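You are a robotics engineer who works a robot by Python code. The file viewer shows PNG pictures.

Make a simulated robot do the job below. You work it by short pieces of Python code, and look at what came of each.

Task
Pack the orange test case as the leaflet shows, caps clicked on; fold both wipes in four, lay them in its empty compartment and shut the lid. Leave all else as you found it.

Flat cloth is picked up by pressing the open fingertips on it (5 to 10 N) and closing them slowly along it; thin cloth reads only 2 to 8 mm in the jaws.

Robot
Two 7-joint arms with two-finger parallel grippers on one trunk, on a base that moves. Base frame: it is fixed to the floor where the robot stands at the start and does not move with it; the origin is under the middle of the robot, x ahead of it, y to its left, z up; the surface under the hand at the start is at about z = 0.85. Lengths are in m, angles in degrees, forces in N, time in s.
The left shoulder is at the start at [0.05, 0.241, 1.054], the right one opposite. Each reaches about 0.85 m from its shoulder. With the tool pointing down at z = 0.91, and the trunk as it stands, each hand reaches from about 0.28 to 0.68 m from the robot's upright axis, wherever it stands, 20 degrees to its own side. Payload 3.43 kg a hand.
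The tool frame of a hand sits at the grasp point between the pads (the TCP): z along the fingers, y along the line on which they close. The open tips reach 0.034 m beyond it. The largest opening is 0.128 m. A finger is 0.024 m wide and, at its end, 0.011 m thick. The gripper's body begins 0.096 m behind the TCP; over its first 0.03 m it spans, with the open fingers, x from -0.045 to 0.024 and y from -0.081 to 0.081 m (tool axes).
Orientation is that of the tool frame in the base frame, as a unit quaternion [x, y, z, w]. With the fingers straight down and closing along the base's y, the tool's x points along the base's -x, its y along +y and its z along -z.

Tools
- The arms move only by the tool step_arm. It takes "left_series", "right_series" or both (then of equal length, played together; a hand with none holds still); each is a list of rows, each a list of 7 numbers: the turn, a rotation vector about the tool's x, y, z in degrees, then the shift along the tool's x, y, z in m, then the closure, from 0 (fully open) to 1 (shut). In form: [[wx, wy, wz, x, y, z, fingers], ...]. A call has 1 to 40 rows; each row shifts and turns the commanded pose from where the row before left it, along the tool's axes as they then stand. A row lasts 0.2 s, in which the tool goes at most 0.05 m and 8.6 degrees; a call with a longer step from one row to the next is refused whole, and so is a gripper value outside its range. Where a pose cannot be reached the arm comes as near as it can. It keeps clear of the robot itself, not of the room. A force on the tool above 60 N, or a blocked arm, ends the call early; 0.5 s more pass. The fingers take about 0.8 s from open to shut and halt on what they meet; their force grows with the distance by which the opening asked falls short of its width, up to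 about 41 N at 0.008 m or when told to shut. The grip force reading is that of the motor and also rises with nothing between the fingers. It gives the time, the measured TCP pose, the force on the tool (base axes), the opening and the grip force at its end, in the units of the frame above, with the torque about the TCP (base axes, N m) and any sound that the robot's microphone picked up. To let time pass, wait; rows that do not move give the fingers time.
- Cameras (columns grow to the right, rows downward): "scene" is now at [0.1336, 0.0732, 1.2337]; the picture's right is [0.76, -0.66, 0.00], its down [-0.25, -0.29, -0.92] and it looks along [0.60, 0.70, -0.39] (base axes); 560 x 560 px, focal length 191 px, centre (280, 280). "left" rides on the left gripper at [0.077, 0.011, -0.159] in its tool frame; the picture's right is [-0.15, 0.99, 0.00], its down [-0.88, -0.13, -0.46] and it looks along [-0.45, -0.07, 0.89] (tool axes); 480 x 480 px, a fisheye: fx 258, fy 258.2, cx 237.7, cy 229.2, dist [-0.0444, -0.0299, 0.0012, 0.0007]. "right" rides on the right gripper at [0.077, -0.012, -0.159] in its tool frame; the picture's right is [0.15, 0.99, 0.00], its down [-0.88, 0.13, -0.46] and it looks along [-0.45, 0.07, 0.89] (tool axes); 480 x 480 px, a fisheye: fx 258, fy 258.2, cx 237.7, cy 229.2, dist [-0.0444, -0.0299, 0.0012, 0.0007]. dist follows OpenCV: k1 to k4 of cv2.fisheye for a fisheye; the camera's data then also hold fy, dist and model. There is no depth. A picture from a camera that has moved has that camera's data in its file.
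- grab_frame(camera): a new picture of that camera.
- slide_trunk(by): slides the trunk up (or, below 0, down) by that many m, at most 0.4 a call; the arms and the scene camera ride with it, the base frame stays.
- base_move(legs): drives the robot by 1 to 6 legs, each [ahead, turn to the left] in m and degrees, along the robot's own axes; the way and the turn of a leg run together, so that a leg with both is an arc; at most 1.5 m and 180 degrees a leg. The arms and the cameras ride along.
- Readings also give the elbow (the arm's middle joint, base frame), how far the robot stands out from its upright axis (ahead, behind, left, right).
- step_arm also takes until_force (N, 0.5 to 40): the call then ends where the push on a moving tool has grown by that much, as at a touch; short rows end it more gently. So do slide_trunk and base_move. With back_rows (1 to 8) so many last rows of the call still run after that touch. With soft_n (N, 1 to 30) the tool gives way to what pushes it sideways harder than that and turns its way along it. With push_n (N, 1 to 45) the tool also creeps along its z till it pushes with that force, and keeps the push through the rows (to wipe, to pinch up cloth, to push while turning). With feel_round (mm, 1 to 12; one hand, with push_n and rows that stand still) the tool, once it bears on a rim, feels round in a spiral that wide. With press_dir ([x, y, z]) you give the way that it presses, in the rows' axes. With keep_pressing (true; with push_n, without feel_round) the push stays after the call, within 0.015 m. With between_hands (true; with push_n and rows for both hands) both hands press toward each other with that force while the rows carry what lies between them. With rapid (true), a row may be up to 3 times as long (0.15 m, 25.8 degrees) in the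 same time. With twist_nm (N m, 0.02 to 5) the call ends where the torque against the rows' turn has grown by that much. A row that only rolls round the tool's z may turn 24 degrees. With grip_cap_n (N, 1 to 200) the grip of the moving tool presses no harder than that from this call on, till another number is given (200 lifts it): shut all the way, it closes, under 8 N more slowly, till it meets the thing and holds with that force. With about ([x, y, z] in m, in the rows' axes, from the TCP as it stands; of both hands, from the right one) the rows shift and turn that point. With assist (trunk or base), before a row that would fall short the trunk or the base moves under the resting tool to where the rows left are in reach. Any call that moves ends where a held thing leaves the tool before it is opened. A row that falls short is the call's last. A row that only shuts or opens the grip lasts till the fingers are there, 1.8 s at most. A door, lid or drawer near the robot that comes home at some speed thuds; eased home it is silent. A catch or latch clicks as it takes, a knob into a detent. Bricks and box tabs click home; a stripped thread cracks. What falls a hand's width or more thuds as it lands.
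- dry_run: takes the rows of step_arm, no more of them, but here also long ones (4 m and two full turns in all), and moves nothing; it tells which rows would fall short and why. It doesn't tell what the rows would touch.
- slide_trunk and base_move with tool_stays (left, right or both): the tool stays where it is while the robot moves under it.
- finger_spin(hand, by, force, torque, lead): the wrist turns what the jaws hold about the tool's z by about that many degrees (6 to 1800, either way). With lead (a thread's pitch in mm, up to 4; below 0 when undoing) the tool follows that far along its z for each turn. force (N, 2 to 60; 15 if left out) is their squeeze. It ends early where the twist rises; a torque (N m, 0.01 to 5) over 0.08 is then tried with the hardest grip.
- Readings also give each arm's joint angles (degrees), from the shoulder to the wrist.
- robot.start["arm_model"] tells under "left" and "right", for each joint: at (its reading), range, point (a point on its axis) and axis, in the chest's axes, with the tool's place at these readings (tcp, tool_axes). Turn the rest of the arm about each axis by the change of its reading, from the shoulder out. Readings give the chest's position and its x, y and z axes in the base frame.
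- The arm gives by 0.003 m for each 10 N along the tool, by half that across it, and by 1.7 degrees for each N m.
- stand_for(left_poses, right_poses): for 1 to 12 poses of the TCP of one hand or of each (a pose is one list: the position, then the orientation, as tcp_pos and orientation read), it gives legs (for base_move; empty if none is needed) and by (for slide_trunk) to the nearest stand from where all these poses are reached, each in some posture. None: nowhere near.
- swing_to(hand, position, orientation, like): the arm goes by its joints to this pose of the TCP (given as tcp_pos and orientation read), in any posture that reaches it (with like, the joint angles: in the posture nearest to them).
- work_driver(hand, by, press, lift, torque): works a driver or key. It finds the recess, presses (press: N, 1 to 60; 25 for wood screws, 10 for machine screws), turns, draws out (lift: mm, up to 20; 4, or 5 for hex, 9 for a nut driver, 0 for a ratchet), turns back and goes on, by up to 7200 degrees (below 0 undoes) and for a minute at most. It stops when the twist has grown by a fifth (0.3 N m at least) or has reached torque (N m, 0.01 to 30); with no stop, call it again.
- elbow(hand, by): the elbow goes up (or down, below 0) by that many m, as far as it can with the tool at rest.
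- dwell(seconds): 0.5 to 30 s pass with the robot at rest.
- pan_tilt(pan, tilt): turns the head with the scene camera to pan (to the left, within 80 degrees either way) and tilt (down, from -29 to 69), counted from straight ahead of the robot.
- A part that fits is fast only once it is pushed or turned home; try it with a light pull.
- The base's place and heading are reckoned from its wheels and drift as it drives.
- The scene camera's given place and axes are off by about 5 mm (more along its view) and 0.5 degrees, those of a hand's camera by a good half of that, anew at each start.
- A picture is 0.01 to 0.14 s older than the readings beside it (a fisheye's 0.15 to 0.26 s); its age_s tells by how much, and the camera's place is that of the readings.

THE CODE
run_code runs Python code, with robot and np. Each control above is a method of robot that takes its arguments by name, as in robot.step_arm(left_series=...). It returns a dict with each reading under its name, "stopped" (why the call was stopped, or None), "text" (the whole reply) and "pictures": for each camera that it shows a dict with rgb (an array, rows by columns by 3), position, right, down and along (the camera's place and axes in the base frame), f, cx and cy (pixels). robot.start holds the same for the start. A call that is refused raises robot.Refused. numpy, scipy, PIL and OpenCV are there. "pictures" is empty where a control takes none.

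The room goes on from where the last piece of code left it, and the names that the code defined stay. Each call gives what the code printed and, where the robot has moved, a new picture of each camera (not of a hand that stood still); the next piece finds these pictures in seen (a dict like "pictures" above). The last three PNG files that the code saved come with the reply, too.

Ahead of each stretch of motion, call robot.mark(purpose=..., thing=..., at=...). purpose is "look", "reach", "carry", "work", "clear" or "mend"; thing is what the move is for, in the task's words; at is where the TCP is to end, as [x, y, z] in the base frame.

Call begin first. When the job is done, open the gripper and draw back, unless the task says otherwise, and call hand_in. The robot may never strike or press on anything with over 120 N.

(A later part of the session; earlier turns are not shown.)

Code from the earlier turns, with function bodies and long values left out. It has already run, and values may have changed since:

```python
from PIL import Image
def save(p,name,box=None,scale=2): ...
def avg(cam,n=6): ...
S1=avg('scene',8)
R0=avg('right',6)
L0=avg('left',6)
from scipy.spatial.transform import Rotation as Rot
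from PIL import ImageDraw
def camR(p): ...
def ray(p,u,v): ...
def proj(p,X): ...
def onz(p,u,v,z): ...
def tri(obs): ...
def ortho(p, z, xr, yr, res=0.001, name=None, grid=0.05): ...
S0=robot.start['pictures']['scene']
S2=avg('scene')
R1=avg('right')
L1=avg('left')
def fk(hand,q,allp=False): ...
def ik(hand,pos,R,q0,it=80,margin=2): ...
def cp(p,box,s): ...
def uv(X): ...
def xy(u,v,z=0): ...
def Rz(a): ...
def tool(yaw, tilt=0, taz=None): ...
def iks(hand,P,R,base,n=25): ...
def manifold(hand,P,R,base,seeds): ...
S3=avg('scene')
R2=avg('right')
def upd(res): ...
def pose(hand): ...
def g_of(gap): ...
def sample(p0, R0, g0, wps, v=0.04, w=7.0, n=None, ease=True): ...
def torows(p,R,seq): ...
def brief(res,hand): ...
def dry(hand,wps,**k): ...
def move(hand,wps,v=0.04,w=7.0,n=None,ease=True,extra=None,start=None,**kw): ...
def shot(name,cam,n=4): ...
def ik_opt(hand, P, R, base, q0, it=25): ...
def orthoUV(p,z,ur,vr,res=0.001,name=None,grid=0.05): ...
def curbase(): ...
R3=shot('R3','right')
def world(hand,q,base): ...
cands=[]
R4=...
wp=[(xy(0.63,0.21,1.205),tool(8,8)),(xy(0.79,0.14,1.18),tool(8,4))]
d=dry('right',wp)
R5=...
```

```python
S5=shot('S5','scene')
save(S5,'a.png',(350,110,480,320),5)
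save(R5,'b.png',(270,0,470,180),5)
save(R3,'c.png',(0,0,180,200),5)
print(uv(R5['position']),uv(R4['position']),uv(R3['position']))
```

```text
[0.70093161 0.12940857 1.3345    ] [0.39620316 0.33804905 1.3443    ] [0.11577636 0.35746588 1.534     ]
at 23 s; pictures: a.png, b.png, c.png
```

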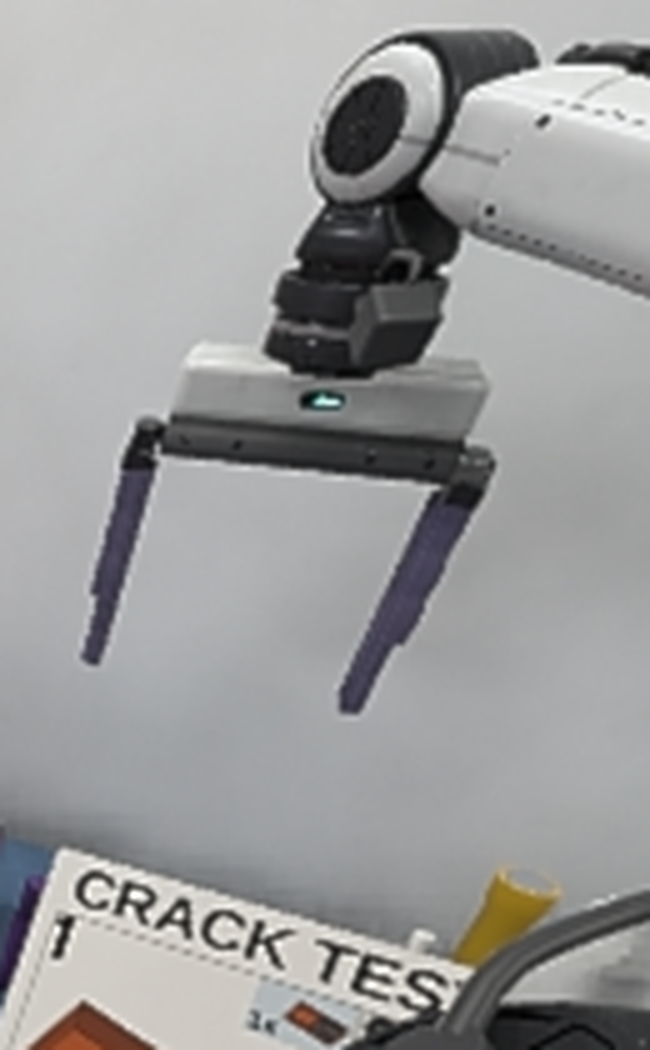

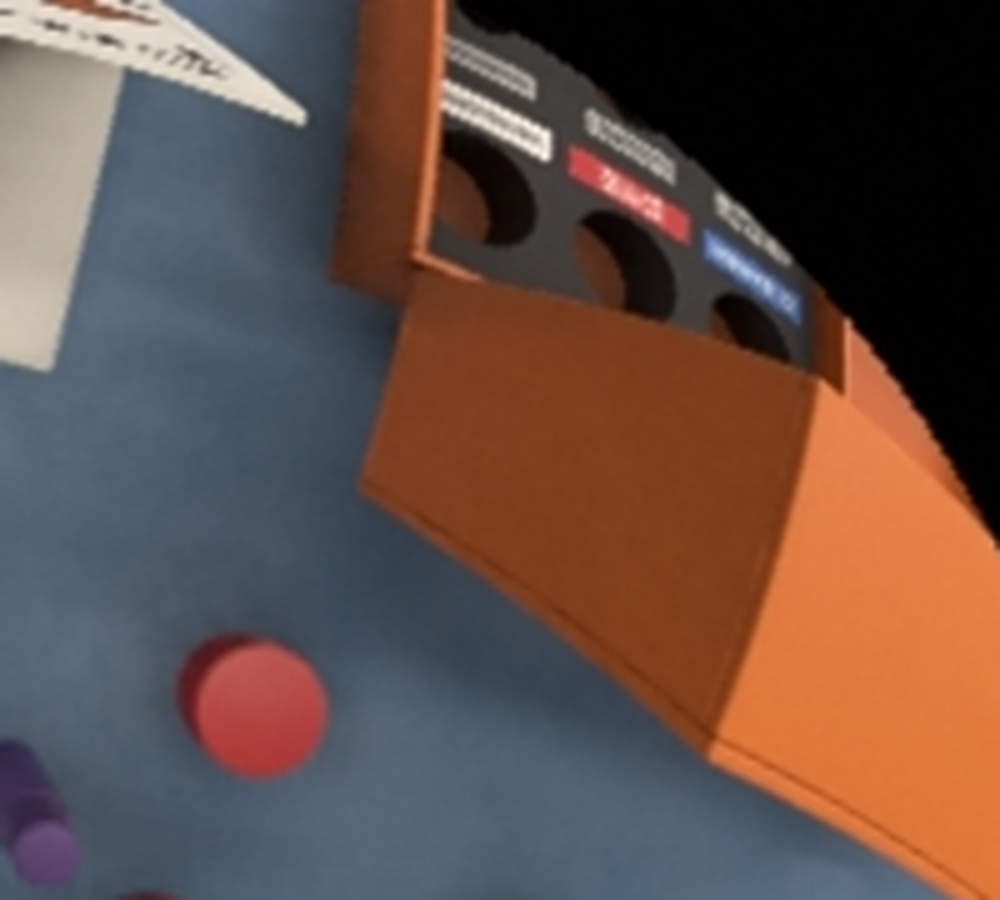

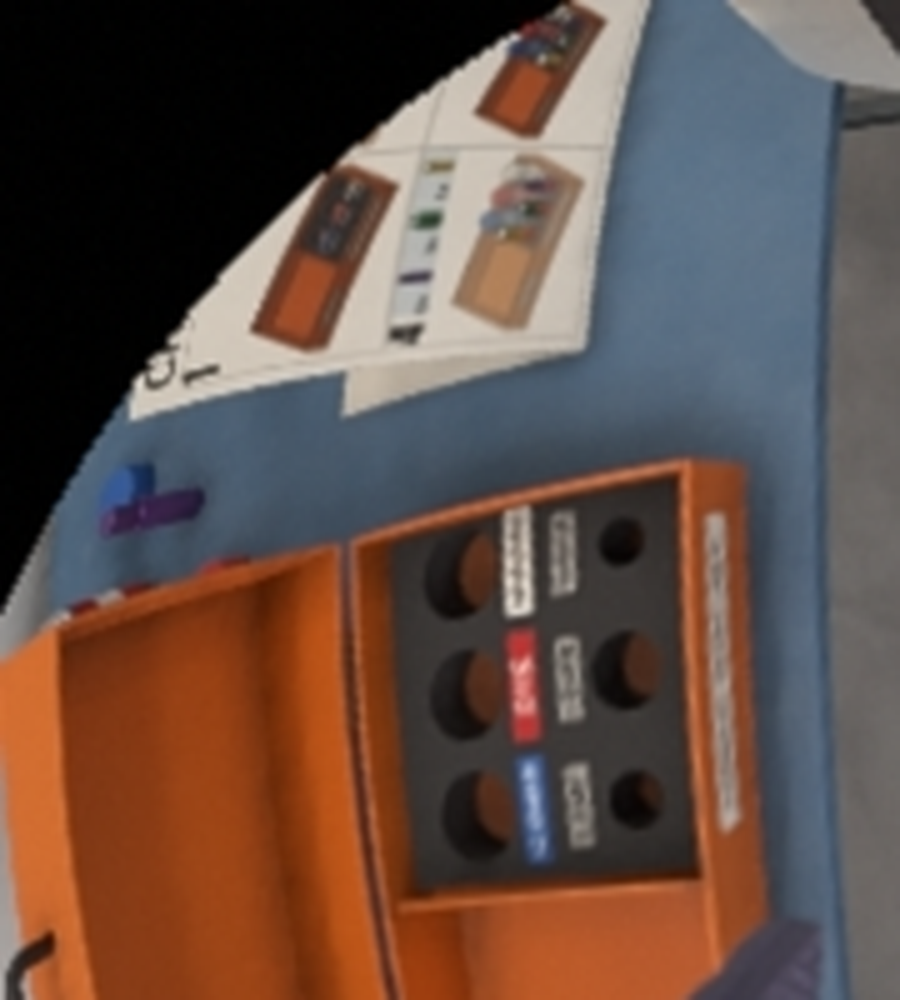

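```python
s5=cp(S5,(350,110),5); r5=cp(R5,(270,0),5); r3=cp(R3,(0,0),5); r4=cp(R4,(0,0),2.3); r5f=cp(R5,(0,0),2.3)
F={'leafTL':[s5(58,848),r5(305,122),r3(130,418)],
'leafBaseBL':[r5(52,371),r3(344,416),r4(371,405)],
'leafBL':[r3(585,349),r4(389,208)],
'lidTR':[r5(818,378),r3(57,630),r4(399,640)],
'rimBR':[r5(414,261),r3(352,543),r4(467,381)],
'rimFR':[r3(688,461),r4(509,101)],
'hW':[r3(464,572),r4(529,303)],'hR':[r3(466,693),r4(617,320)],'hB':[r3(478,814),r4(704,338)],
'hM':[r3(621,541),r4(550,173.5)],'hLo':[r3(626,669),r4(647,193)],'hLa':[r3(637,799),r4(738,217)],
'mirrorTop':[r5(46,852),r4(362,600)],
'nozB':[r5f(290,390),r4(163,592)],
}
for k,o in F.items():
    X,e=tri(o); print(k,uv(X).round(4),e)
print('lid back top',uv(onz(*r5(710,757),1.12)),'lid back low',uv(onz(*r5(362,488),0.915)))
p,R=pose('right')
for nm,(X,Y) in {'camlow':(330,372),'camlowL':(268,360),'housR':(490,380),'housL':(195,345),'tipL':(92,662),'tipR':(350,712)}.items():
    d=ray(*s5(X,Y)); o=R.T@(S5['position']-p); d=R.T@d
    print(nm,[(o+d*(x-o[0])/d[0]).round(3).tolist() for x in (0.1,0.075,0.03,0)])
```

```text
leafTL [0.6095 0.1935 1.1091] [[-0.1, 0.2], [-4.0, -2.6], [-0.8, 1.6]]
leafBaseBL [0.6514 0.1911 0.8438] [[-1.8, -0.9], [-0.7, 1.4], [-0.2, -0.6]]
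leafBL [0.4594 0.198  0.8405] [[0.1, 0.2], [-0.4, 0.0]]
lidTR [0.6226 0.2925 1.1493] [[-1.9, -1.9], [-1.0, 0.7], [1.2, -1.2]]
rimBR [0.5795 0.2932 0.9266] [[-1.8, -1.3], [-0.7, 1.1], [0.3, -0.4]]
rimFR [0.3599 0.2945 0.9209] [[0.0, 0.6], [-1.0, -0.1]]
hW [0.5244 0.3278 0.8797] [[-0.0, 1.0], [-1.6, -0.4]]
hR [0.525  0.3997 0.8864] [[-0.1, 0.8], [-1.1, -0.5]]
hB [0.5242 0.472  0.8902] [[-0.2, 0.8], [-1.0, -0.7]]
hM [0.4141 0.3296 0.8884] [[-0.0, 0.7], [-1.1, -0.2]]
hLo [0.416  0.4025 0.8885] [[-0.1, 0.9], [-1.4, -0.5]]
hLa [0.417  0.4758 0.8888] [[-0.2, 0.9], [-1.2, -0.7]]
mirrorTop [0.815  0.2059 0.9448] [[-0.6, -0.7], [0.4, 0.4]]
nozB [ 0.8376 -0.0373  0.966 ] [[0.1, 0.1], [-0.1, -0.0]]
lid back top [0.711441  0.3059309 1.12     ] lid back low [0.67169325 0.29551721 0.915     ]
camlow [[0.1, 0.008, -0.147], [0.075, 0.006, -0.142], [0.03, 0.003, -0.133], [0.0, 0.002, -0.127]]
camlowL [[0.1, 0.031, -0.15], [0.075, 0.031, -0.145], [0.03, 0.03, -0.136], [0.0, 0.03, -0.131]]
housR [[0.1, -0.045, -0.148], [0.075, -0.05, -0.143], [0.03, -0.057, -0.134], [0.0, -0.062, -0.128]]
housL [[0.1, 0.06, -0.154], [0.075, 0.061, -0.149], [0.03, 0.063, -0.141], [0.0, 0.064, -0.135]]
tipL [[0.1, 0.066, -0.003], [0.075, 0.067, 0.009], [0.03, 0.069, 0.03], [-0.0, 0.071, 0.045]]
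tipR [[0.1, -0.051, -0.003], [0.075, -0.056, 0.009], [0.03, -0.063, 0.031], [0.0, -0.069, 0.045]]
at 23 s; pictures: none, as the robot has not moved
```

```python
from scipy.ndimage import map_coordinates, gaussian_filter
from scipy.optimize import least_squares
def samp(p,q):
    im=p['rgb'].astype(float)
    return np.stack([map_coordinates(im[...,c],[q[...,1],q[...,0]],order=3,mode='nearest') for c in range(3)],-1)
def circ_edges(p,c,rad,win=2.5,angs=None,thr=3):
    angs=np.radians(np.arange(0,360,7.5)) if angs is None else np.radians(angs)
    dirs=np.stack([np.cos(angs),np.sin(angs),0*angs],-1)
    q=proj(p,c+rad*dirs); t=proj(p,c+rad*np.stack([np.cos(angs+.01),np.sin(angs+.01),0*angs],-1))-q
    n=np.stack([t[:,1],-t[:,0]],-1); n/=np.linalg.norm(n,axis=1,keepdims=True)
    s=np.arange(-win,win+.01,0.1); prof=samp(p,q[:,None,:]+s[None,:,None]*n[:,None,:])
    g=np.linalg.norm(gaussian_filter(prof,(0,3,0),order=(0,1,0),mode='nearest'),axis=-1)*10
    k=g.argmax(1); ok=(k>1)&(k<len(s)-2)&(g.max(1)>thr)
    return (q+s[k][:,None]*n)[ok]
def fit_circle(p,c,rad,win=3,angs=None,fixr=False,thr=3):
    c=np.array(c,float)
    for w_ in (win,min(win,2),1.5):
        E=circ_edges(p,c,rad,w_,angs,thr); W=np.array([onz(p,a,b,c[2]) for a,b in E])
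        sc=np.linalg.norm(c-p['position'])/p['f']
        f=lambda x:(np.hypot(W[:,0]-x[0],W[:,1]-x[1])-(rad if fixr else x[2]))/sc
        o=least_squares(f,[c[0],c[1],rad],loss='cauchy',f_scale=0.3); c[:2]=o.x[:2]
        if not fixr: rad=o.x[2]
    return c,rad,np.median(np.abs(o.fun)),len(E)
def overlay(p,name,box,scale,circles=(),lines=(),pts=()):
    I=Image.fromarray(p['rgb']).crop(box); I=I.resize((int(I.width*scale),int(I.height*scale)),Image.LANCZOS); d=ImageDraw.Draw(I)
    tf=lambda q:[((a+.5-box[0])*scale,(b+.5-box[1])*scale) for a,b in q]
    for c,rad,*n in circles:
        a=np.radians(np.arange(0,361,6)); ring=np.stack([np.cos(a),np.sin(a),0*a],-1)
        if n: ring=ring@n[0].T
        for x,y in tf(proj(p,np.array(c)+rad*ring)): d.ellipse([x-1,y-1,x+1,y+1],fill=(0,255,0))
    for a,b in lines: d.line(tf(proj(p,np.linspace(a,b,20))),fill=(255,255,0))
    for X in pts:
        x,y=tf([proj(p,X)])[0]; d.line([x-6,y,x+6,y],fill=(255,0,255)); d.line([x,y-6,x,y+6],fill=(255,0,255))
    I.save(name)
HR={'hW':.027,'hR':.027,'hB':.027,'hM':.0135,'hLo':.0225,'hLa':.0165}
views={'R1':R1,'R0':R0,'L0':L0,'L1':L1,'S0':S0,'S2':S2,'S1':S1,'S3':S3,'R2':R2,'R3':R3,'R4':R4,'R5':R5,'S5':S5}
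stand={'R1':0,'R0':0,'L0':0,'L1':0,'S0':0,'S2':0,'S1':0,'S3':1,'R2':1,'R3':2,'R4':2,'R5':2,'S5':2}
save(S5,'a.png',(160,215,360,405),5); save(S3,'b.png',(80,225,340,440),4); save(R2,'c.png',(0,60,250,270),4.5)
```

```text
at 23 s; pictures: a.png, b.png, c.png
```

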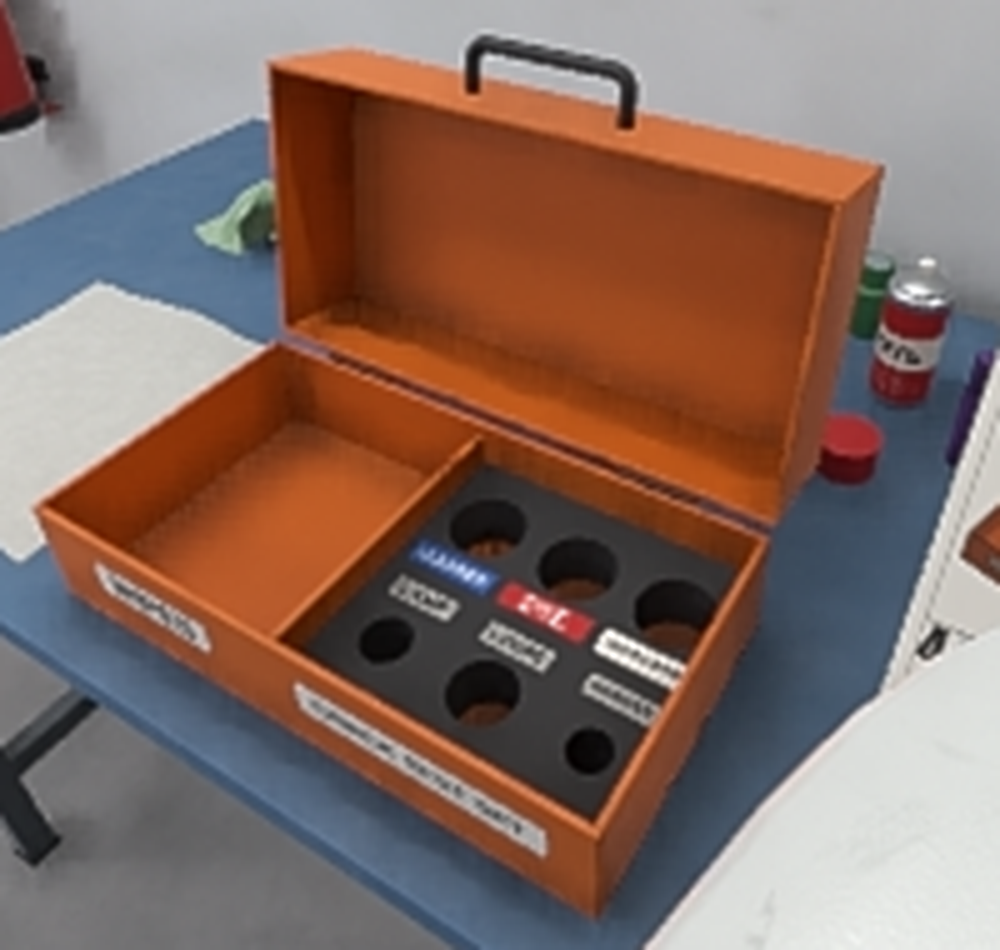

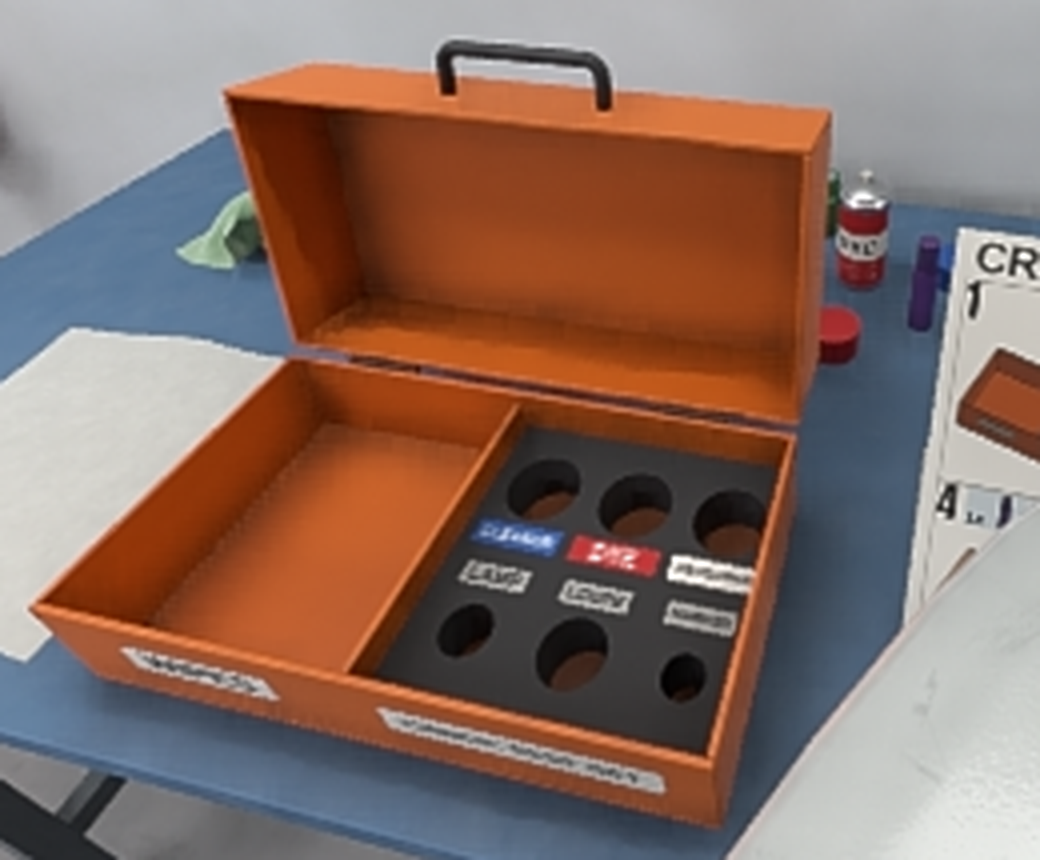

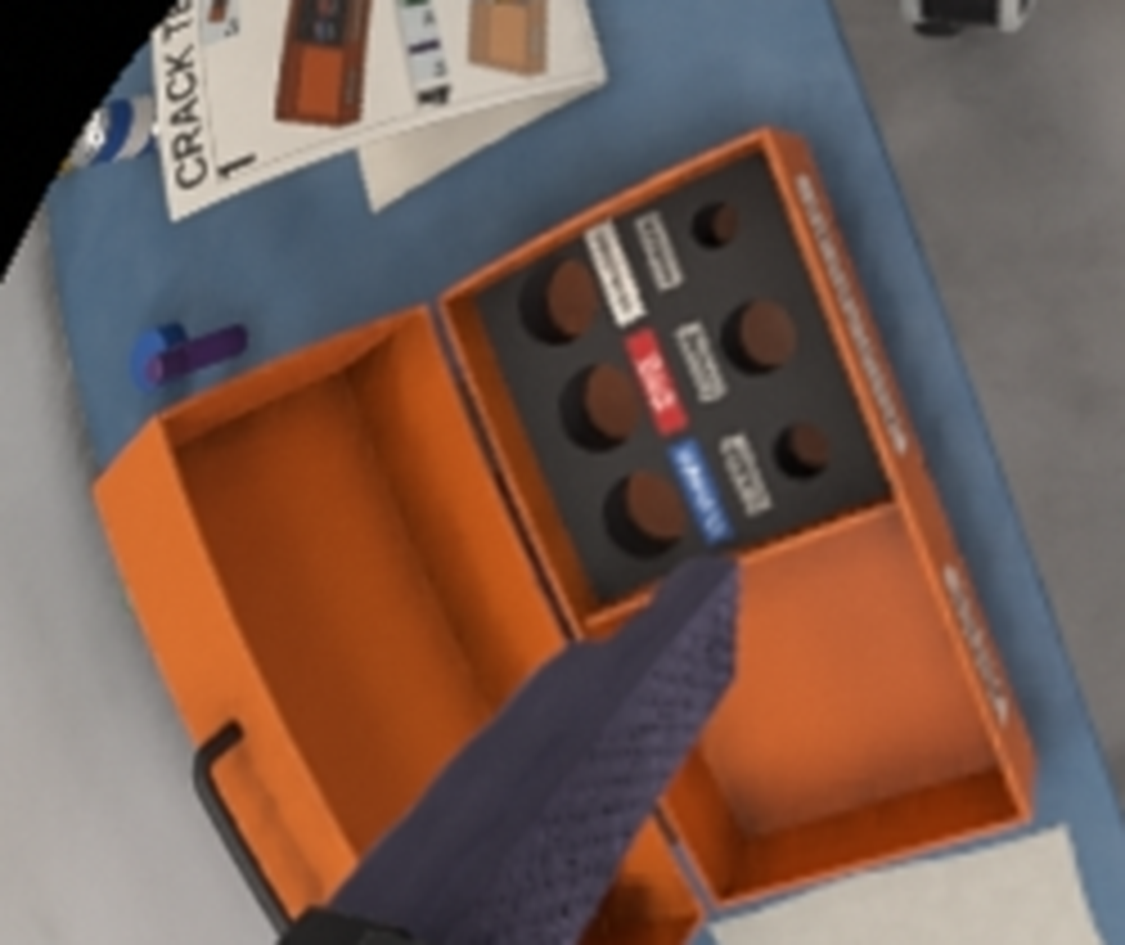

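```python
OB=[]  # (view, feature, u, v, sigma)
def add(view,box,sc,d,sig=0.5):
    for k,(X,Y) in d.items(): OB.append([view,k,box[0]+X/sc-.5,box[1]+Y/sc-.5,sig])
add('L1',(220,110),5,dict(rimFR=(60,299),rimFL=(843,121),rimBR=(183,679),rimBL=(877,489),botFR=(64,260),lidTL=(1069,750),hLo=(295,319),hLa=(428,287),hR=(339,505),hM=(159,357),hW=(210,541),leafBaseBL=(48,750)),0.6)
add('R1',(330,130),6,dict(rimFR=(234,96),rimFL=(777,229),rimBR=(167,548),rimBL=(709,560),botFR=(158,66),lidTL=(868,820),hLo=(368,215),hLa=(471,234),hR=(332,420),hB=(434,427),handleR=(567,938),handleL=(712,910)))
add('R1',(0,0),2,dict(leafBL=(653,341),leafBR=(349,327),leafTR=(303,528),tabFR=(331,240)),0.7)
add('S2',(160,215),6,dict(rimFR=(565,868),rimFL=(77,522),rimBR=(822,603),rimBL=(350,378),botFR=(572,975),lidTL=(352,88),hLo=(490,738),hLa=(403,678),hR=(618,627),hB=(533,579),handleR=(692,155),handleL=(548,117),lidTR=(878,238),lidBTR=(960,211),leafBL=(841,922),capR=(951,521)))
add('S2',(290,250),6,dict(nozR=(274,124),nozW=(750,305),leafTL=(262,163),lampTop=(918,268)))
add('S2',(0,0),2,dict(leafBR=(970,992)),0.7)
add('S0',(110,190),4,dict(rimFR=(605,640),rimFL=(269,414),rimBR=(812,481),rimBL=(474,347),botFR=(611,748),lidTR=(866,179),lidBTR=(920,185),leafBL=(834,724),leafTL=(998,264),hLo=(553,565),hLa=(489,524),hR=(656,501),hB=(594,470)),0.6)
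add('S1',(0,0),2,dict(leafBL=(352,737),leafBR=(724,732),leafTL=(356,473),tabFR=(807,859),rimFR=(156,785),botFR=(198,846),rimBR=(303,620),lidTR=(265,438),lidBTR=(309,436)),0.7)
add('R0',(0,0),2.3,dict(tabFR=(331,288),leafBL=(800,438),leafBR=(358,417),rimFR=(929,364),botFR=(891,350),rimBR=(882,582),hLo=(978,424),hLa=(1016,432),hB=(994,519),hR=(955,517)),0.7)
add('L0',(0,0),2.3,dict(rimFR=(528,444),rimFL=(982,341),rimBR=(599,658),leafBL=(474,536),leafBaseBL=(526,680),hM=(589,476),hLo=(672,453),hW=(618,576),hR=(693,559),lidTL=(1075,697),tabFR=(118,527)),0.8)
add('S3',(80,225),4,dict(rimFR=(716,769),rimFL=(29,608),rimBR=(796,435),rimBL=(288,359),botFR=(722,828),lidTL=(224,92),lidTR=(807,153),lidBTR=(832,111),handleR=(603,107),handleL=(448,93),leafTL=(958,227),hB=(544,490),hR=(636,506),hLa=(465,630),hLo=(572,654),hM=(683,677),nozR=(868,174),mirrorTop=(929,241)))
add('R2',(0,60),4.5,dict(rimFR=(767,128),rimFL=(1027,820),rimBR=(439,301),rimBL=(720,914),lidTR=(159,416),lidBTR=(93,489),leafTL=(174,221),leafBaseBL=(376,213),leafBL=(606,79),hM=(716,225),hLo=(759,338),hLa=(803,450),hW=(559,301),hR=(599,407),hB=(645,514),mirrorTop=(153,371),handleR=(233,728)))
add('S5',(160,215),5,dict(rimFR=(598,838),rimFL=(35,508),rimBR=(768,537),rimBL=(280,342),botFR=(597,919),lidTL=(269,63),lidTR=(837,203),lidBTR=(884,165),handleR=(627,125),handleL=(472,90),hB=(488,529),hR=(578,568),hLa=(387,639),hLo=(483,693),hM=(590,751),nozR=(928,261),capR=(851,434),loupeTop=(876,259)))
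add('S5',(350,110),5,dict(leafTL=(58,848),nozW=(422,935),lampTop=(529,885)))
add('R3',(0,0),5,dict(leafTL=(130,418),leafBaseBL=(344,416),leafBL=(585,349),lidTR=(57,630),rimBR=(352,543),rimFR=(688,461),botFR=(745,467),hW=(464,572),hR=(466,693),hB=(478,814),hM=(621,541),hLo=(626,669),hLa=(637,799),handleR=(47,943)))
add('R4',(0,0),2.3,dict(leafBaseBL=(371,405),leafBL=(389,208),lidTR=(399,640),rimBR=(467,381),rimFR=(509,101),rimFL=(1001,279),rimBL=(925,476),lidTL=(1002,684),hW=(529,303),hR=(617,320),hB=(704,338),hM=(550,173.5),hLo=(647,193),hLa=(738,217),mirrorTop=(362,600),nozB=(163,592)),0.6)
add('R5',(270,0),5,dict(leafTL=(305,122),leafBaseBL=(52,371),lidTR=(818,378),rimBR=(414,261),lidBTR=(710,757),mirrorTop=(46,852),capR=(262,709)))
add('R5',(80,70),6,dict(nozW=(616,190),nozB=(276,599)))
add('R5',(225,115),6,dict(loupeTop=(556,805),nozR=(541,645)),1.0)
def camname(v): return {'R':'right','L':'left','S':'scene'}[v[0]]
CAL={'right':np.zeros(9),'left':np.zeros(9),'scene':np.zeros(9)}
def corr(p,cam,cal=None,st=None):
    cal=CAL[cam] if cal is None else cal
    p0=p.get('raw',p); q=dict(p0); R=camR(p0); pos=np.asarray(p0['position'])+R@cal[3:6]; R=R@Rot.from_rotvec(cal[:3]).as_matrix()
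    if st is not None:
        M=Rz(st[2]); pos=M@pos+[st[0],st[1],0]; R=M@R
    q.update(position=pos,right=R[:,0],down=R[:,1],along=R[:,2],raw=p0)
    q['f']=p0['f']*(1+cal[6]); q['cx']=p0['cx']+cal[7]; q['cy']=p0['cy']+cal[8]
    if 'fy' in p0: q['fy']=p0['fy']*(1+cal[6])
    return q
def BA(intr=False,ref=2,show=True):
    feats=sorted({o[1] for o in OB if sum(1 for a in OB if a[1]==o[1])>1}); obs=[o for o in OB if o[1] in feats]
    sts=sorted(set(stand.values())-{ref})
    X0=np.array([tri([(views[o[0]],o[2],o[3]) for o in obs if o[1]==k])[0] for k in feats])
    cams=['right','left','scene']; nS=3*len(sts)
    pri=np.concatenate([[np.radians(a)]*3+[b]*3+([0.01,2,2] if intr else [1e-5,1e-3,1e-3]) for a,b in ((.3,.003),(.3,.003),(.5,.005))])
    mean=np.zeros(27); mean[25:27]=-0.5
    byv={v:[o for o in obs if o[0]==v] for v in views if any(o[0]==v for o in obs)}
    idx={v:[feats.index(o[1]) for o in os_] for v,os_ in byv.items()}
    def res(x,detail=False):
        cal=(x[:27]*pri+mean).reshape(3,9); so={s_:x[27+3*i:30+3*i]*[.01,.01,1] for i,s_ in enumerate(sts)}; X=X0+x[27+nS:].reshape(-1,3)*.01
        out=[x[:27],x[27:27+nS]*.5]; det={}
        for v,os_ in byv.items():
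            c=camname(v); q=corr(views[v],c,cal[cams.index(c)],so.get(stand[v])); a=np.array([o[2:5] for o in os_])
            e=proj(q,X[idx[v]])-a[:,:2]; out.append((e/a[:,2:]).ravel()); det[v]=e
        return (cal,so,X,det) if detail else np.concatenate(out)
    o=least_squares(res,np.zeros(27+nS+3*len(feats)),loss='soft_l1',f_scale=1.5)
    cal,so,X,det=res(o.x,True)
    sd=np.sqrt(np.diag(np.linalg.inv(o.jac.T@o.jac)))
    if show:
        print('cost',o.cost)
        for i,c in enumerate(cams): print(c,np.degrees(cal[i,:3]).round(2),(cal[i,3:6]*1e3).round(1),cal[i,6:].round(3),'sd',np.degrees((sd[:27]*pri).reshape(3,9)[i,:3]).round(2),((sd[:27]*pri).reshape(3,9)[i,3:6]*1e3).round(1))
        print(so)
        print({v:round(float(np.sqrt((e**2).mean())),2) for v,e in det.items()})
        print([(v,byv[v][i][1],e[i].round(1).tolist()) for v,e in det.items() for i in range(len(e)) if np.abs(e[i]).max()>1.1])
    return {c:cal[i] for i,c in enumerate(cams)},dict(zip(feats,X)),so
cal,FX,so=BA(False)
for k,X in FX.items(): print(k,uv(X).round(4))
cal2,FX2,_=BA(True)
```

```text
cost 244.1136024620405
right [-0.07  0.06 -0.45] [-1.3 -0.6 -2.7] [0. 0. 0.] sd [0.11 0.06 0.09] [1.2 1.5 1.6]
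left [-0.03  0.14 -0.19] [ 1.5 -1.   1.6] [ 0. -0.  0.] sd [0.16 0.15 0.14] [1.8 1.8 1.9]
scene [ 0.33  0.02 -0.18] [ -6.3   0.3 -13.1] [ 0.  -0.5 -0.5] sd [0.14 0.12 0.09] [1.3 2.1 1.1]
{0: array([ 9.42759882e-04,  2.21319588e-04, -1.11022865e+00]), 1: array([-0.00063535,  0.00071178, -0.30678017])}
{'R1': 0.42, 'R0': 0.78, 'L0': 0.44, 'L1': 0.35, 'S0': 0.33, 'S2': 1.55, 'S1': 0.53, 'S3': 0.33, 'R2': 0.3, 'R3': 0.33, 'R4': 0.47, 'R5': 9.84, 'S5': 0.43}
[('R1', 'leafBL', [-1.6, 0.7]), ('R0', 'rimFR', [0.3, 2.7]), ('R0', 'botFR', [-1.7, -0.0]), ('L0', 'leafBL', [-1.4, 0.2]), ('S2', 'nozW', [-9.8, -0.8]), ('S1', 'rimFR', [-0.5, 1.3]), ('S1', 'lidTR', [-1.3, -0.0]), ('R3', 'lidTR', [-0.0, -1.2]), ('R4', 'lidTR', [1.0, -1.2]), ('R5', 'nozW', [-46.1, 0.0]), ('R5', 'loupeTop', [1.2, 0.6]), ('S5', 'nozW', [-1.5, 1.7])]
botFR [0.3595 0.2944 0.8497]
capR [0.7619 0.2872 0.8804]
hB [0.5209 0.4704 0.9002]
hLa [0.4145 0.4725 0.9005]
hLo [0.4139 0.4011 0.8986]
hM [0.4127 0.3289 0.9004]
hR [0.5207 0.3988 0.8995]
hW [0.5203 0.3276 0.8949]
handleL [0.6631 0.5649 1.1492]
handleR [0.6595 0.443  1.151 ]
lampTop [ 0.9745 -0.1142  0.9655]
leafBL [0.4578 0.2002 0.8556]
leafBR [ 0.4378 -0.2192  0.8555]
leafBaseBL [0.6514 0.1907 0.8499]
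leafTL [0.6098 0.1939 1.1127]
lidBTR [0.7081 0.2896 1.1383]
lidTL [0.6285 0.7192 1.151 ]
lidTR [0.6212 0.2916 1.1519]
loupeTop [0.9696 0.3298 0.9214]
mirrorTop [0.8129 0.2045 0.9517]
nozB [ 0.8373 -0.0378  0.9711]
nozR [0.8756 0.274  0.9871]
nozW [0.7205 0.006  1.0447]
rimBL [0.5839 0.7234 0.9297]
rimBR [0.5789 0.2919 0.9317]
rimFL [0.3662 0.7232 0.9314]
rimFR [0.3602 0.2932 0.9319]
tabFR [ 0.3142 -0.2388  0.847 ]
cost 242.82081903817152
right [-0.1   0.18 -0.42] [-1.4 -1.  -2.2] [0.001 0.499 0.125] sd [0.17 0.18 0.1 ] [1.3 1.7 2. ]
left [-0.09  0.07 -0.14] [ 1.2 -0.7  0.4] [ 0.003 -0.408  0.553] sd [0.23 0.25 0.14] [1.9 2.  2.7]
scene [ 0.3  -0.02 -0.17] [ -6.9   1.3 -13.5] [ 0.003 -0.881 -0.326] sd [0.21 0.15 0.09] [1.7 2.4 2.5]
{0: array([ 1.10813304e-03, -2.08725389e-05, -1.08118198e+00]), 1: array([-0.00049519,  0.00073492, -0.30773874])}
{'R1': 0.42, 'R0': 0.78, 'L0': 0.44, 'L1': 0.33, 'S0': 0.32, 'S2': 1.55, 'S1': 0.5, 'S3': 0.34, 'R2': 0.29, 'R3': 0.32, 'R4': 0.47, 'R5': 9.76, 'S5': 0.43}
[('R1', 'leafBL', [-1.6, 0.7]), ('R0', 'rimFR', [0.4, 2.7]), ('R0', 'botFR', [-1.6, -0.1]), ('L0', 'leafBL', [-1.4, 0.1]), ('S2', 'nozW', [-9.8, -0.8]), ('S1', 'lidTR', [-1.2, -0.0]), ('R3', 'lidTR', [0.0, -1.1]), ('R4', 'lidTR', [1.1, -1.3]), ('R5', 'nozW', [-45.8, 0.0]), ('R5', 'loupeTop', [1.2, 0.6]), ('S5', 'nozW', [-1.5, 1.6])]
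at 23 s; pictures: none, as the robot has not moved
```

```python
for o in OB:
    if o[1]=='nozW' and o[0] in('S2','S5'): o[1]='nozB'
cal,FX,so=BA(False,show=False); CAL.update(cal)
print({k:uv(FX[k]).round(4).tolist() for k in ('nozB','nozR','leafTL','capR')})
R5c=corr(R5,'right'); ZT=0.850
b=cp(R5c,(80,70),6)
nW=onz(*b(616,190),0.985); print('nozW',uv(nW))
print('dome W',[np.round(x,4) for x in (lambda t:(uv(t[0]),)+t[1:])(fit_circle(R5c,np.r_[nW[:2],0.955],0.025))])
wp=[(xy(0.745,0.075,1.15),tool(55,2),g_of(0.11)),(xy(0.725,0.045,1.06),tool(98),g_of(0.085))]
d=dry('right',wp)
if 'every row' in d['text']:
    robot.mark(purpose="reach", thing="white can", at=wp[-1][0].tolist())
    move('right',wp); R6=shot('R6','right'); save(R6,'a.png',None,2.3)
```

```text
{'nozB': [0.8319, -0.0309, 0.984], 'nozR': [0.875, 0.2733, 0.9876], 'leafTL': [0.6097, 0.194, 1.1121], 'capR': [0.7621, 0.2871, 0.8801]}
nozW [0.72271754 0.05064228 0.985     ]
dome W [array([0.7232, 0.0505, 0.955 ]), np.float64(0.0267), np.float64(0.2195), np.int64(48)]
14 rows: every row is in reach
right t 26.7 pos [0.7122, 0.1451, 1.0601] uv [0.7255 0.0446 1.0601] F [-0.4, 2.5, 0.9] T [-0.54, -0.2, 0.0] gap 0.0839 gf 0.1 
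   q [77.6, 137.3, -75.8, 102.5, 100.3, -93.7, -42.4] el [0.529, -0.092, 1.274] chest [0.0654, 0.074, 1.2231] stopped None
   >> right joints allow a turn about the tool's z of: [220.0, -130.0]
   err mm [ 0.5 -0.4  0.1] deg [0.06 0.25 0.19]
at 27 s; pictures: scene, right, a.png
```

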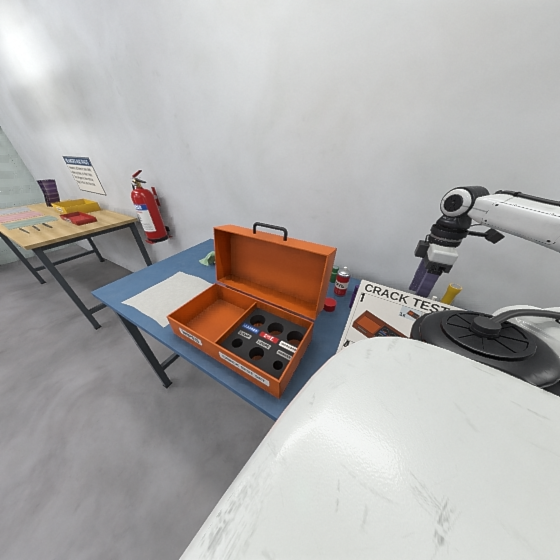

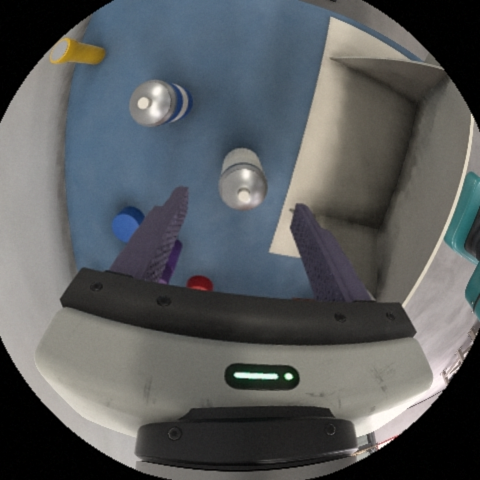

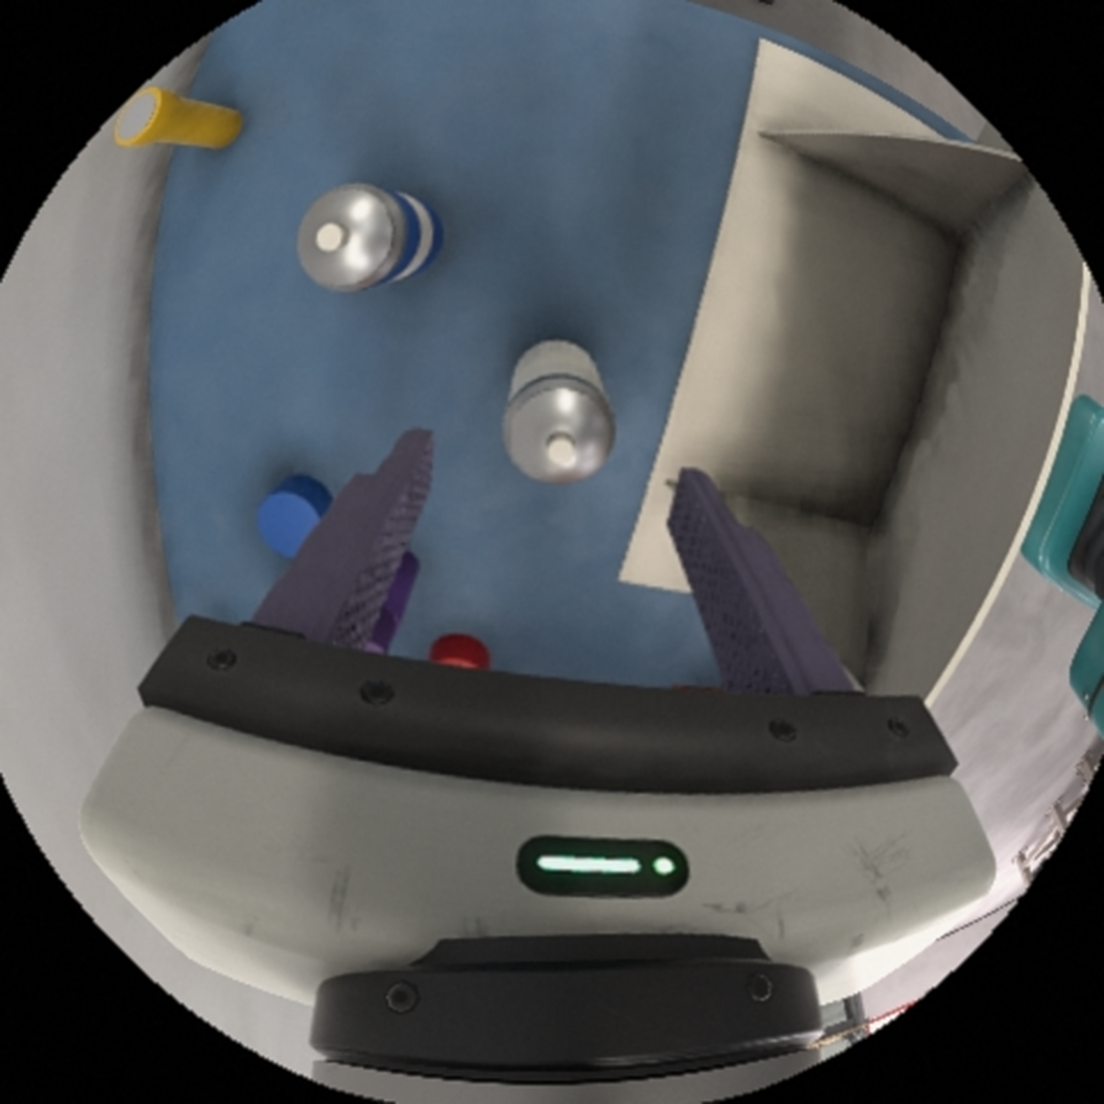

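```python
views['R6']=R6; stand['R6']=2
def addcirc(view,feat,X,Y,box,sc,z,rad,sig=0.25,angs=None,win=2.5):
    p=corr(views[view],camname(view)); c=onz(p,box[0]+X/sc-.5,box[1]+Y/sc-.5,z)
    c,rr,md,n=fit_circle(p,c,rad,win,angs); q=proj(p,c)
    OB[:]=[o for o in OB if not(o[0]==view and o[1]==feat)]
    OB.append([view,feat,q[0],q[1],sig]); print(view,feat,uv(c).round(4),'r',round(rr,4),'res',round(md,2),n)
addcirc('R6','nozW',561,451,(0,0),2.3,0.985,0.0055,win=2)
addcirc('R6','nozB',329,237,(0,0),2.3,0.985,0.0055,win=2)
addcirc('R5','nozW',616,190,(80,70),6,0.985,0.0055,win=2)
addcirc('R5','nozB',276,599,(80,70),6,0.985,0.0055,win=2)
addcirc('R6','lampTop',136,119,(0,0),2.3,0.965,0.015,0.5,win=2)
add('R6',(0,0),2.3,dict(leafBaseBL=(619,581),leafBaseBR=(759,38)))
add('R5',(0,0),2.3,dict(leafBaseBR=(189,145)))
for k,(X,Y) in dict(hW=(529,303),hR=(617,320),hB=(704,338),hM=(550,173.5),hLo=(647,193),hLa=(738,217)).items(): addcirc('R4',k,X,Y,(0,0),2.3,0.9,HR[k])
for k,(X,Y) in dict(hW=(464,572),hR=(466,693),hB=(478,814),hM=(621,541),hLo=(626,669),hLa=(637,799)).items(): addcirc('R3',k,X,Y,(0,0),5,0.9,HR[k],0.3,win=2)
cal,FX,so=BA(False); CAL.update(cal)
for k in ('nozW','nozB','lampTop','hW','hR','hB','hM','hLo','hLa','leafBaseBL','leafBaseBR'): print(k,uv(FX[k]).round(4))
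R6c=corr(R6,'right'); w=FX['nozW']
overlay(R6c,'a.png',(110,60,300,230),5,circles=[(np.r_[w[:2],0.85],.026),(np.r_[w[:2],0.955],.026),(np.r_[FX['nozB'][:2],0.85],.026),(np.r_[FX['nozB'][:2],0.955],.026)])
```

```text
R6 nozW [0.7185 0.0498 0.985 ] r 0.0061 res 0.49 48
R6 nozB [ 0.8283 -0.0317  0.985 ] r 0.0058 res 0.1 48
R5 nozW [0.7228 0.05   0.985 ] r 0.0057 res 0.08 48
R5 nozB [ 0.8314 -0.031   0.985 ] r 0.0059 res 0.11 48
R6 lampTop [ 0.9803 -0.1187  0.965 ] r 0.0149 res 0.32 45
R4 hW [0.5205 0.3276 0.9   ] r 0.0269 res 0.16 48
R4 hR [0.5217 0.3995 0.9   ] r 0.0267 res 0.12 48
R4 hB [0.5224 0.4713 0.9   ] r 0.0268 res 0.12 48
R4 hM [0.4139 0.3292 0.9   ] r 0.0139 res 0.11 48
R4 hLo [0.4149 0.4011 0.9   ] r 0.0219 res 0.16 48
R4 hLa [0.4159 0.473  0.9   ] r 0.0169 res 0.12 48
R3 hW [0.5166 0.3248 0.9   ] r 0.0303 res 0.41 48
R3 hR [0.5204 0.4007 0.9   ] r 0.0265 res 0.1 48
R3 hB [0.5209 0.4725 0.9   ] r 0.0268 res 0.13 48
R3 hM [0.4124 0.3304 0.9   ] r 0.0135 res 0.1 48
R3 hLo [0.4137 0.4022 0.9   ] r 0.0216 res 0.12 48
R3 hLa [0.4142 0.474  0.9   ] r 0.0166 res 0.11 48
cost 87.44021090713287
right [-0.24  0.05 -0.26] [-3.  -3.5 -1.8] [-0.  0. -0.] sd [0.1  0.05 0.05] [0.5 1.3 1.5]
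left [-0.05  0.1  -0.08] [ 1.3 -1.   3.2] [ 0. -0.  0.] sd [0.16 0.15 0.12] [1.7 1.8 2. ]
scene [ 0.42  0.22 -0.08] [ -6.6   2.4 -13.3] [-0.  -0.5 -0.5] sd [0.14 0.09 0.07] [1.  2.1 1.1]
{0: array([-4.89948256e-04,  5.93664291e-04, -1.20239268e+00]), 1: array([-0.00045461,  0.00081767, -0.31322646])}
{'R1': 0.4, 'R0': 0.84, 'L0': 0.43, 'L1': 0.35, 'S0': 0.35, 'S2': 0.29, 'S1': 0.5, 'S3': 0.34, 'R2': 0.31, 'R3': 0.37, 'R4': 0.68, 'R5': 0.31, 'S5': 0.26, 'R6': 0.13}
[('R1', 'leafBL', [-1.6, 0.7]), ('R0', 'rimFR', [0.5, 3.0]), ('R0', 'botFR', [-1.6, 0.1]), ('L0', 'leafBL', [-1.4, 0.0]), ('S1', 'rimFR', [-0.3, 1.1]), ('S1', 'lidTR', [-1.1, 0.1]), ('R4', 'mirrorTop', [-0.5, 1.2]), ('R4', 'nozB', [-1.4, 2.6])]
nozW [0.7211 0.0485 0.9853]
nozB [ 0.8304 -0.0329  0.9834]
lampTop [ 0.9873 -0.1221  0.9575]
hW [0.5224 0.3255 0.8901]
hR [0.5217 0.3981 0.8973]
hB [0.5225 0.4701 0.8977]
hM [0.4133 0.328  0.8981]
hLo [0.4145 0.4001 0.8971]
hLa [0.4154 0.4718 0.8987]
leafBaseBL [0.651  0.1896 0.8487]
leafBaseBR [ 0.6286 -0.2316  0.848 ]
at 27 s; pictures: a.png
```

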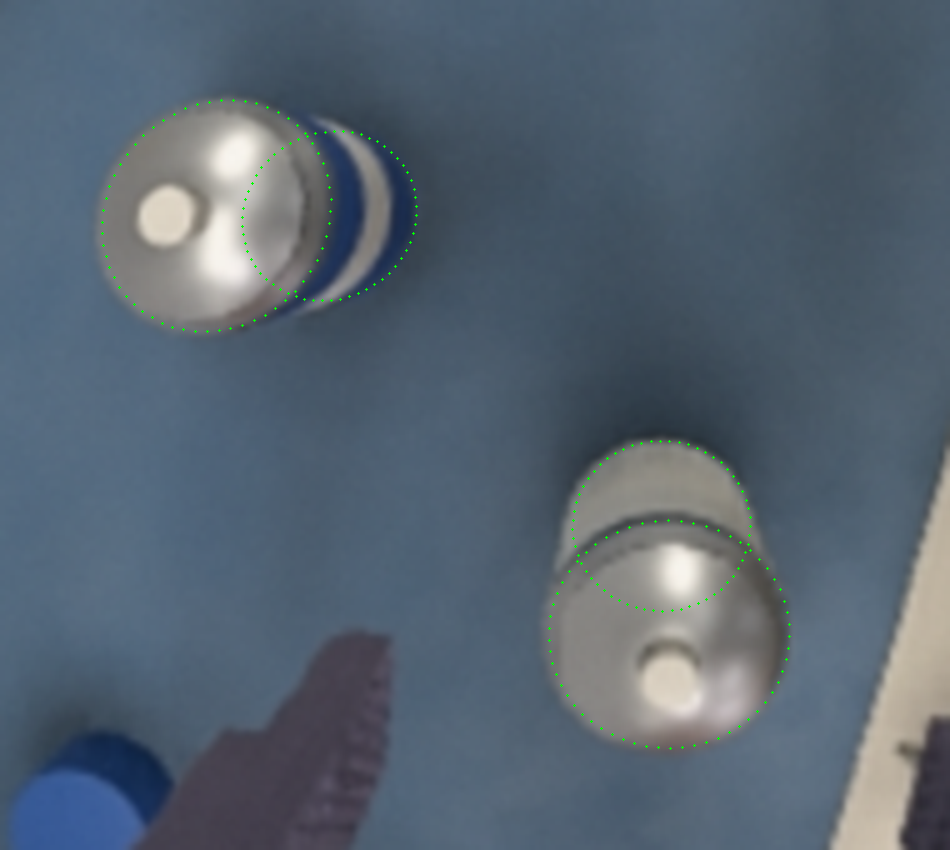

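```python
OB[:]=[o for o in OB if (o[0],o[1]) not in (('R3','hW'),('R4','nozB'),('R0','rimFR'),('R0','botFR'),('R1','leafBL'))]
cal,FX,so=BA(False); CAL.update(cal)
for k in ('nozW','nozB','lampTop','hW','hR','hB','hM','hLo','hLa','leafBaseBL','leafBaseBR'): print(k,uv(FX[k]).round(4))
def fingers(p,gap):
    P0,R=p.get('raw',p)['tcp']; L=[]
    for s_ in (1,-1):
        c=[P0+R@np.array([x,s_*(gap/2+y),z]) for x,y,z in [(.012,0,.034),(-.012,0,.034),(-.012,.011,.034),(.012,.011,.034),(.012,0,-.03),(-.012,0,-.03),(.012,.011,0)]]
        L+=[(c[0],c[1]),(c[0],c[3]),(c[0],c[4]),(c[1],c[5]),(c[3],c[6])]
    return L
R6c=corr(R6,'right'); overlay(R6c,'a.png',(130,165,350,290),5,lines=fingers(R6c,0.0839))
R5c=corr(R5,'right'); overlay(R5c,'b.png',(110,165,370,290),4.5,lines=fingers(R5c,0.1282))
```

```text
cost 67.15566950867024
right [-0.14  0.08 -0.26] [-3.3 -2.7 -1.7] [-0.  0. -0.] sd [0.1  0.05 0.05] [0.5 1.3 1.5]
left [-0.05  0.09 -0.1 ] [ 1.2 -0.8  3.1] [ 0. -0.  0.] sd [0.16 0.15 0.12] [1.7 1.8 2. ]
scene [ 0.39  0.21 -0.11] [ -6.5   1.9 -13.3] [-0.  -0.5 -0.5] sd [0.13 0.09 0.07] [1.  2.1 1.1]
{0: array([-4.97425498e-04,  7.06528664e-04, -1.21071520e+00]), 1: array([-0.00045375,  0.00103802, -0.32366221])}
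{'R1': 0.27, 'R0': 0.42, 'L0': 0.44, 'L1': 0.35, 'S0': 0.32, 'S2': 0.29, 'S1': 0.49, 'S3': 0.35, 'R2': 0.31, 'R3': 0.31, 'R4': 0.47, 'R5': 0.31, 'S5': 0.26, 'R6': 0.15}
[('L0', 'leafBL', [-1.4, 0.1]), ('S1', 'lidTR', [-1.1, 0.0]), ('R4', 'lidTR', [1.2, -0.5]), ('R4', 'mirrorTop', [-0.5, 1.3])]
nozW [0.7213 0.0485 0.9863]
nozB [ 0.83   -0.0325  0.9851]
lampTop [ 0.9876 -0.1218  0.9579]
hW [0.522  0.3257 0.8912]
hR [0.5215 0.3979 0.8976]
hB [0.5223 0.4699 0.898 ]
hM [0.4132 0.3278 0.8986]
hLo [0.4144 0.4    0.8975]
hLa [0.4153 0.4716 0.8991]
leafBaseBL [0.651  0.1895 0.8488]
leafBaseBR [ 0.6286 -0.2318  0.8481]
at 27 s; pictures: a.png, b.png
```

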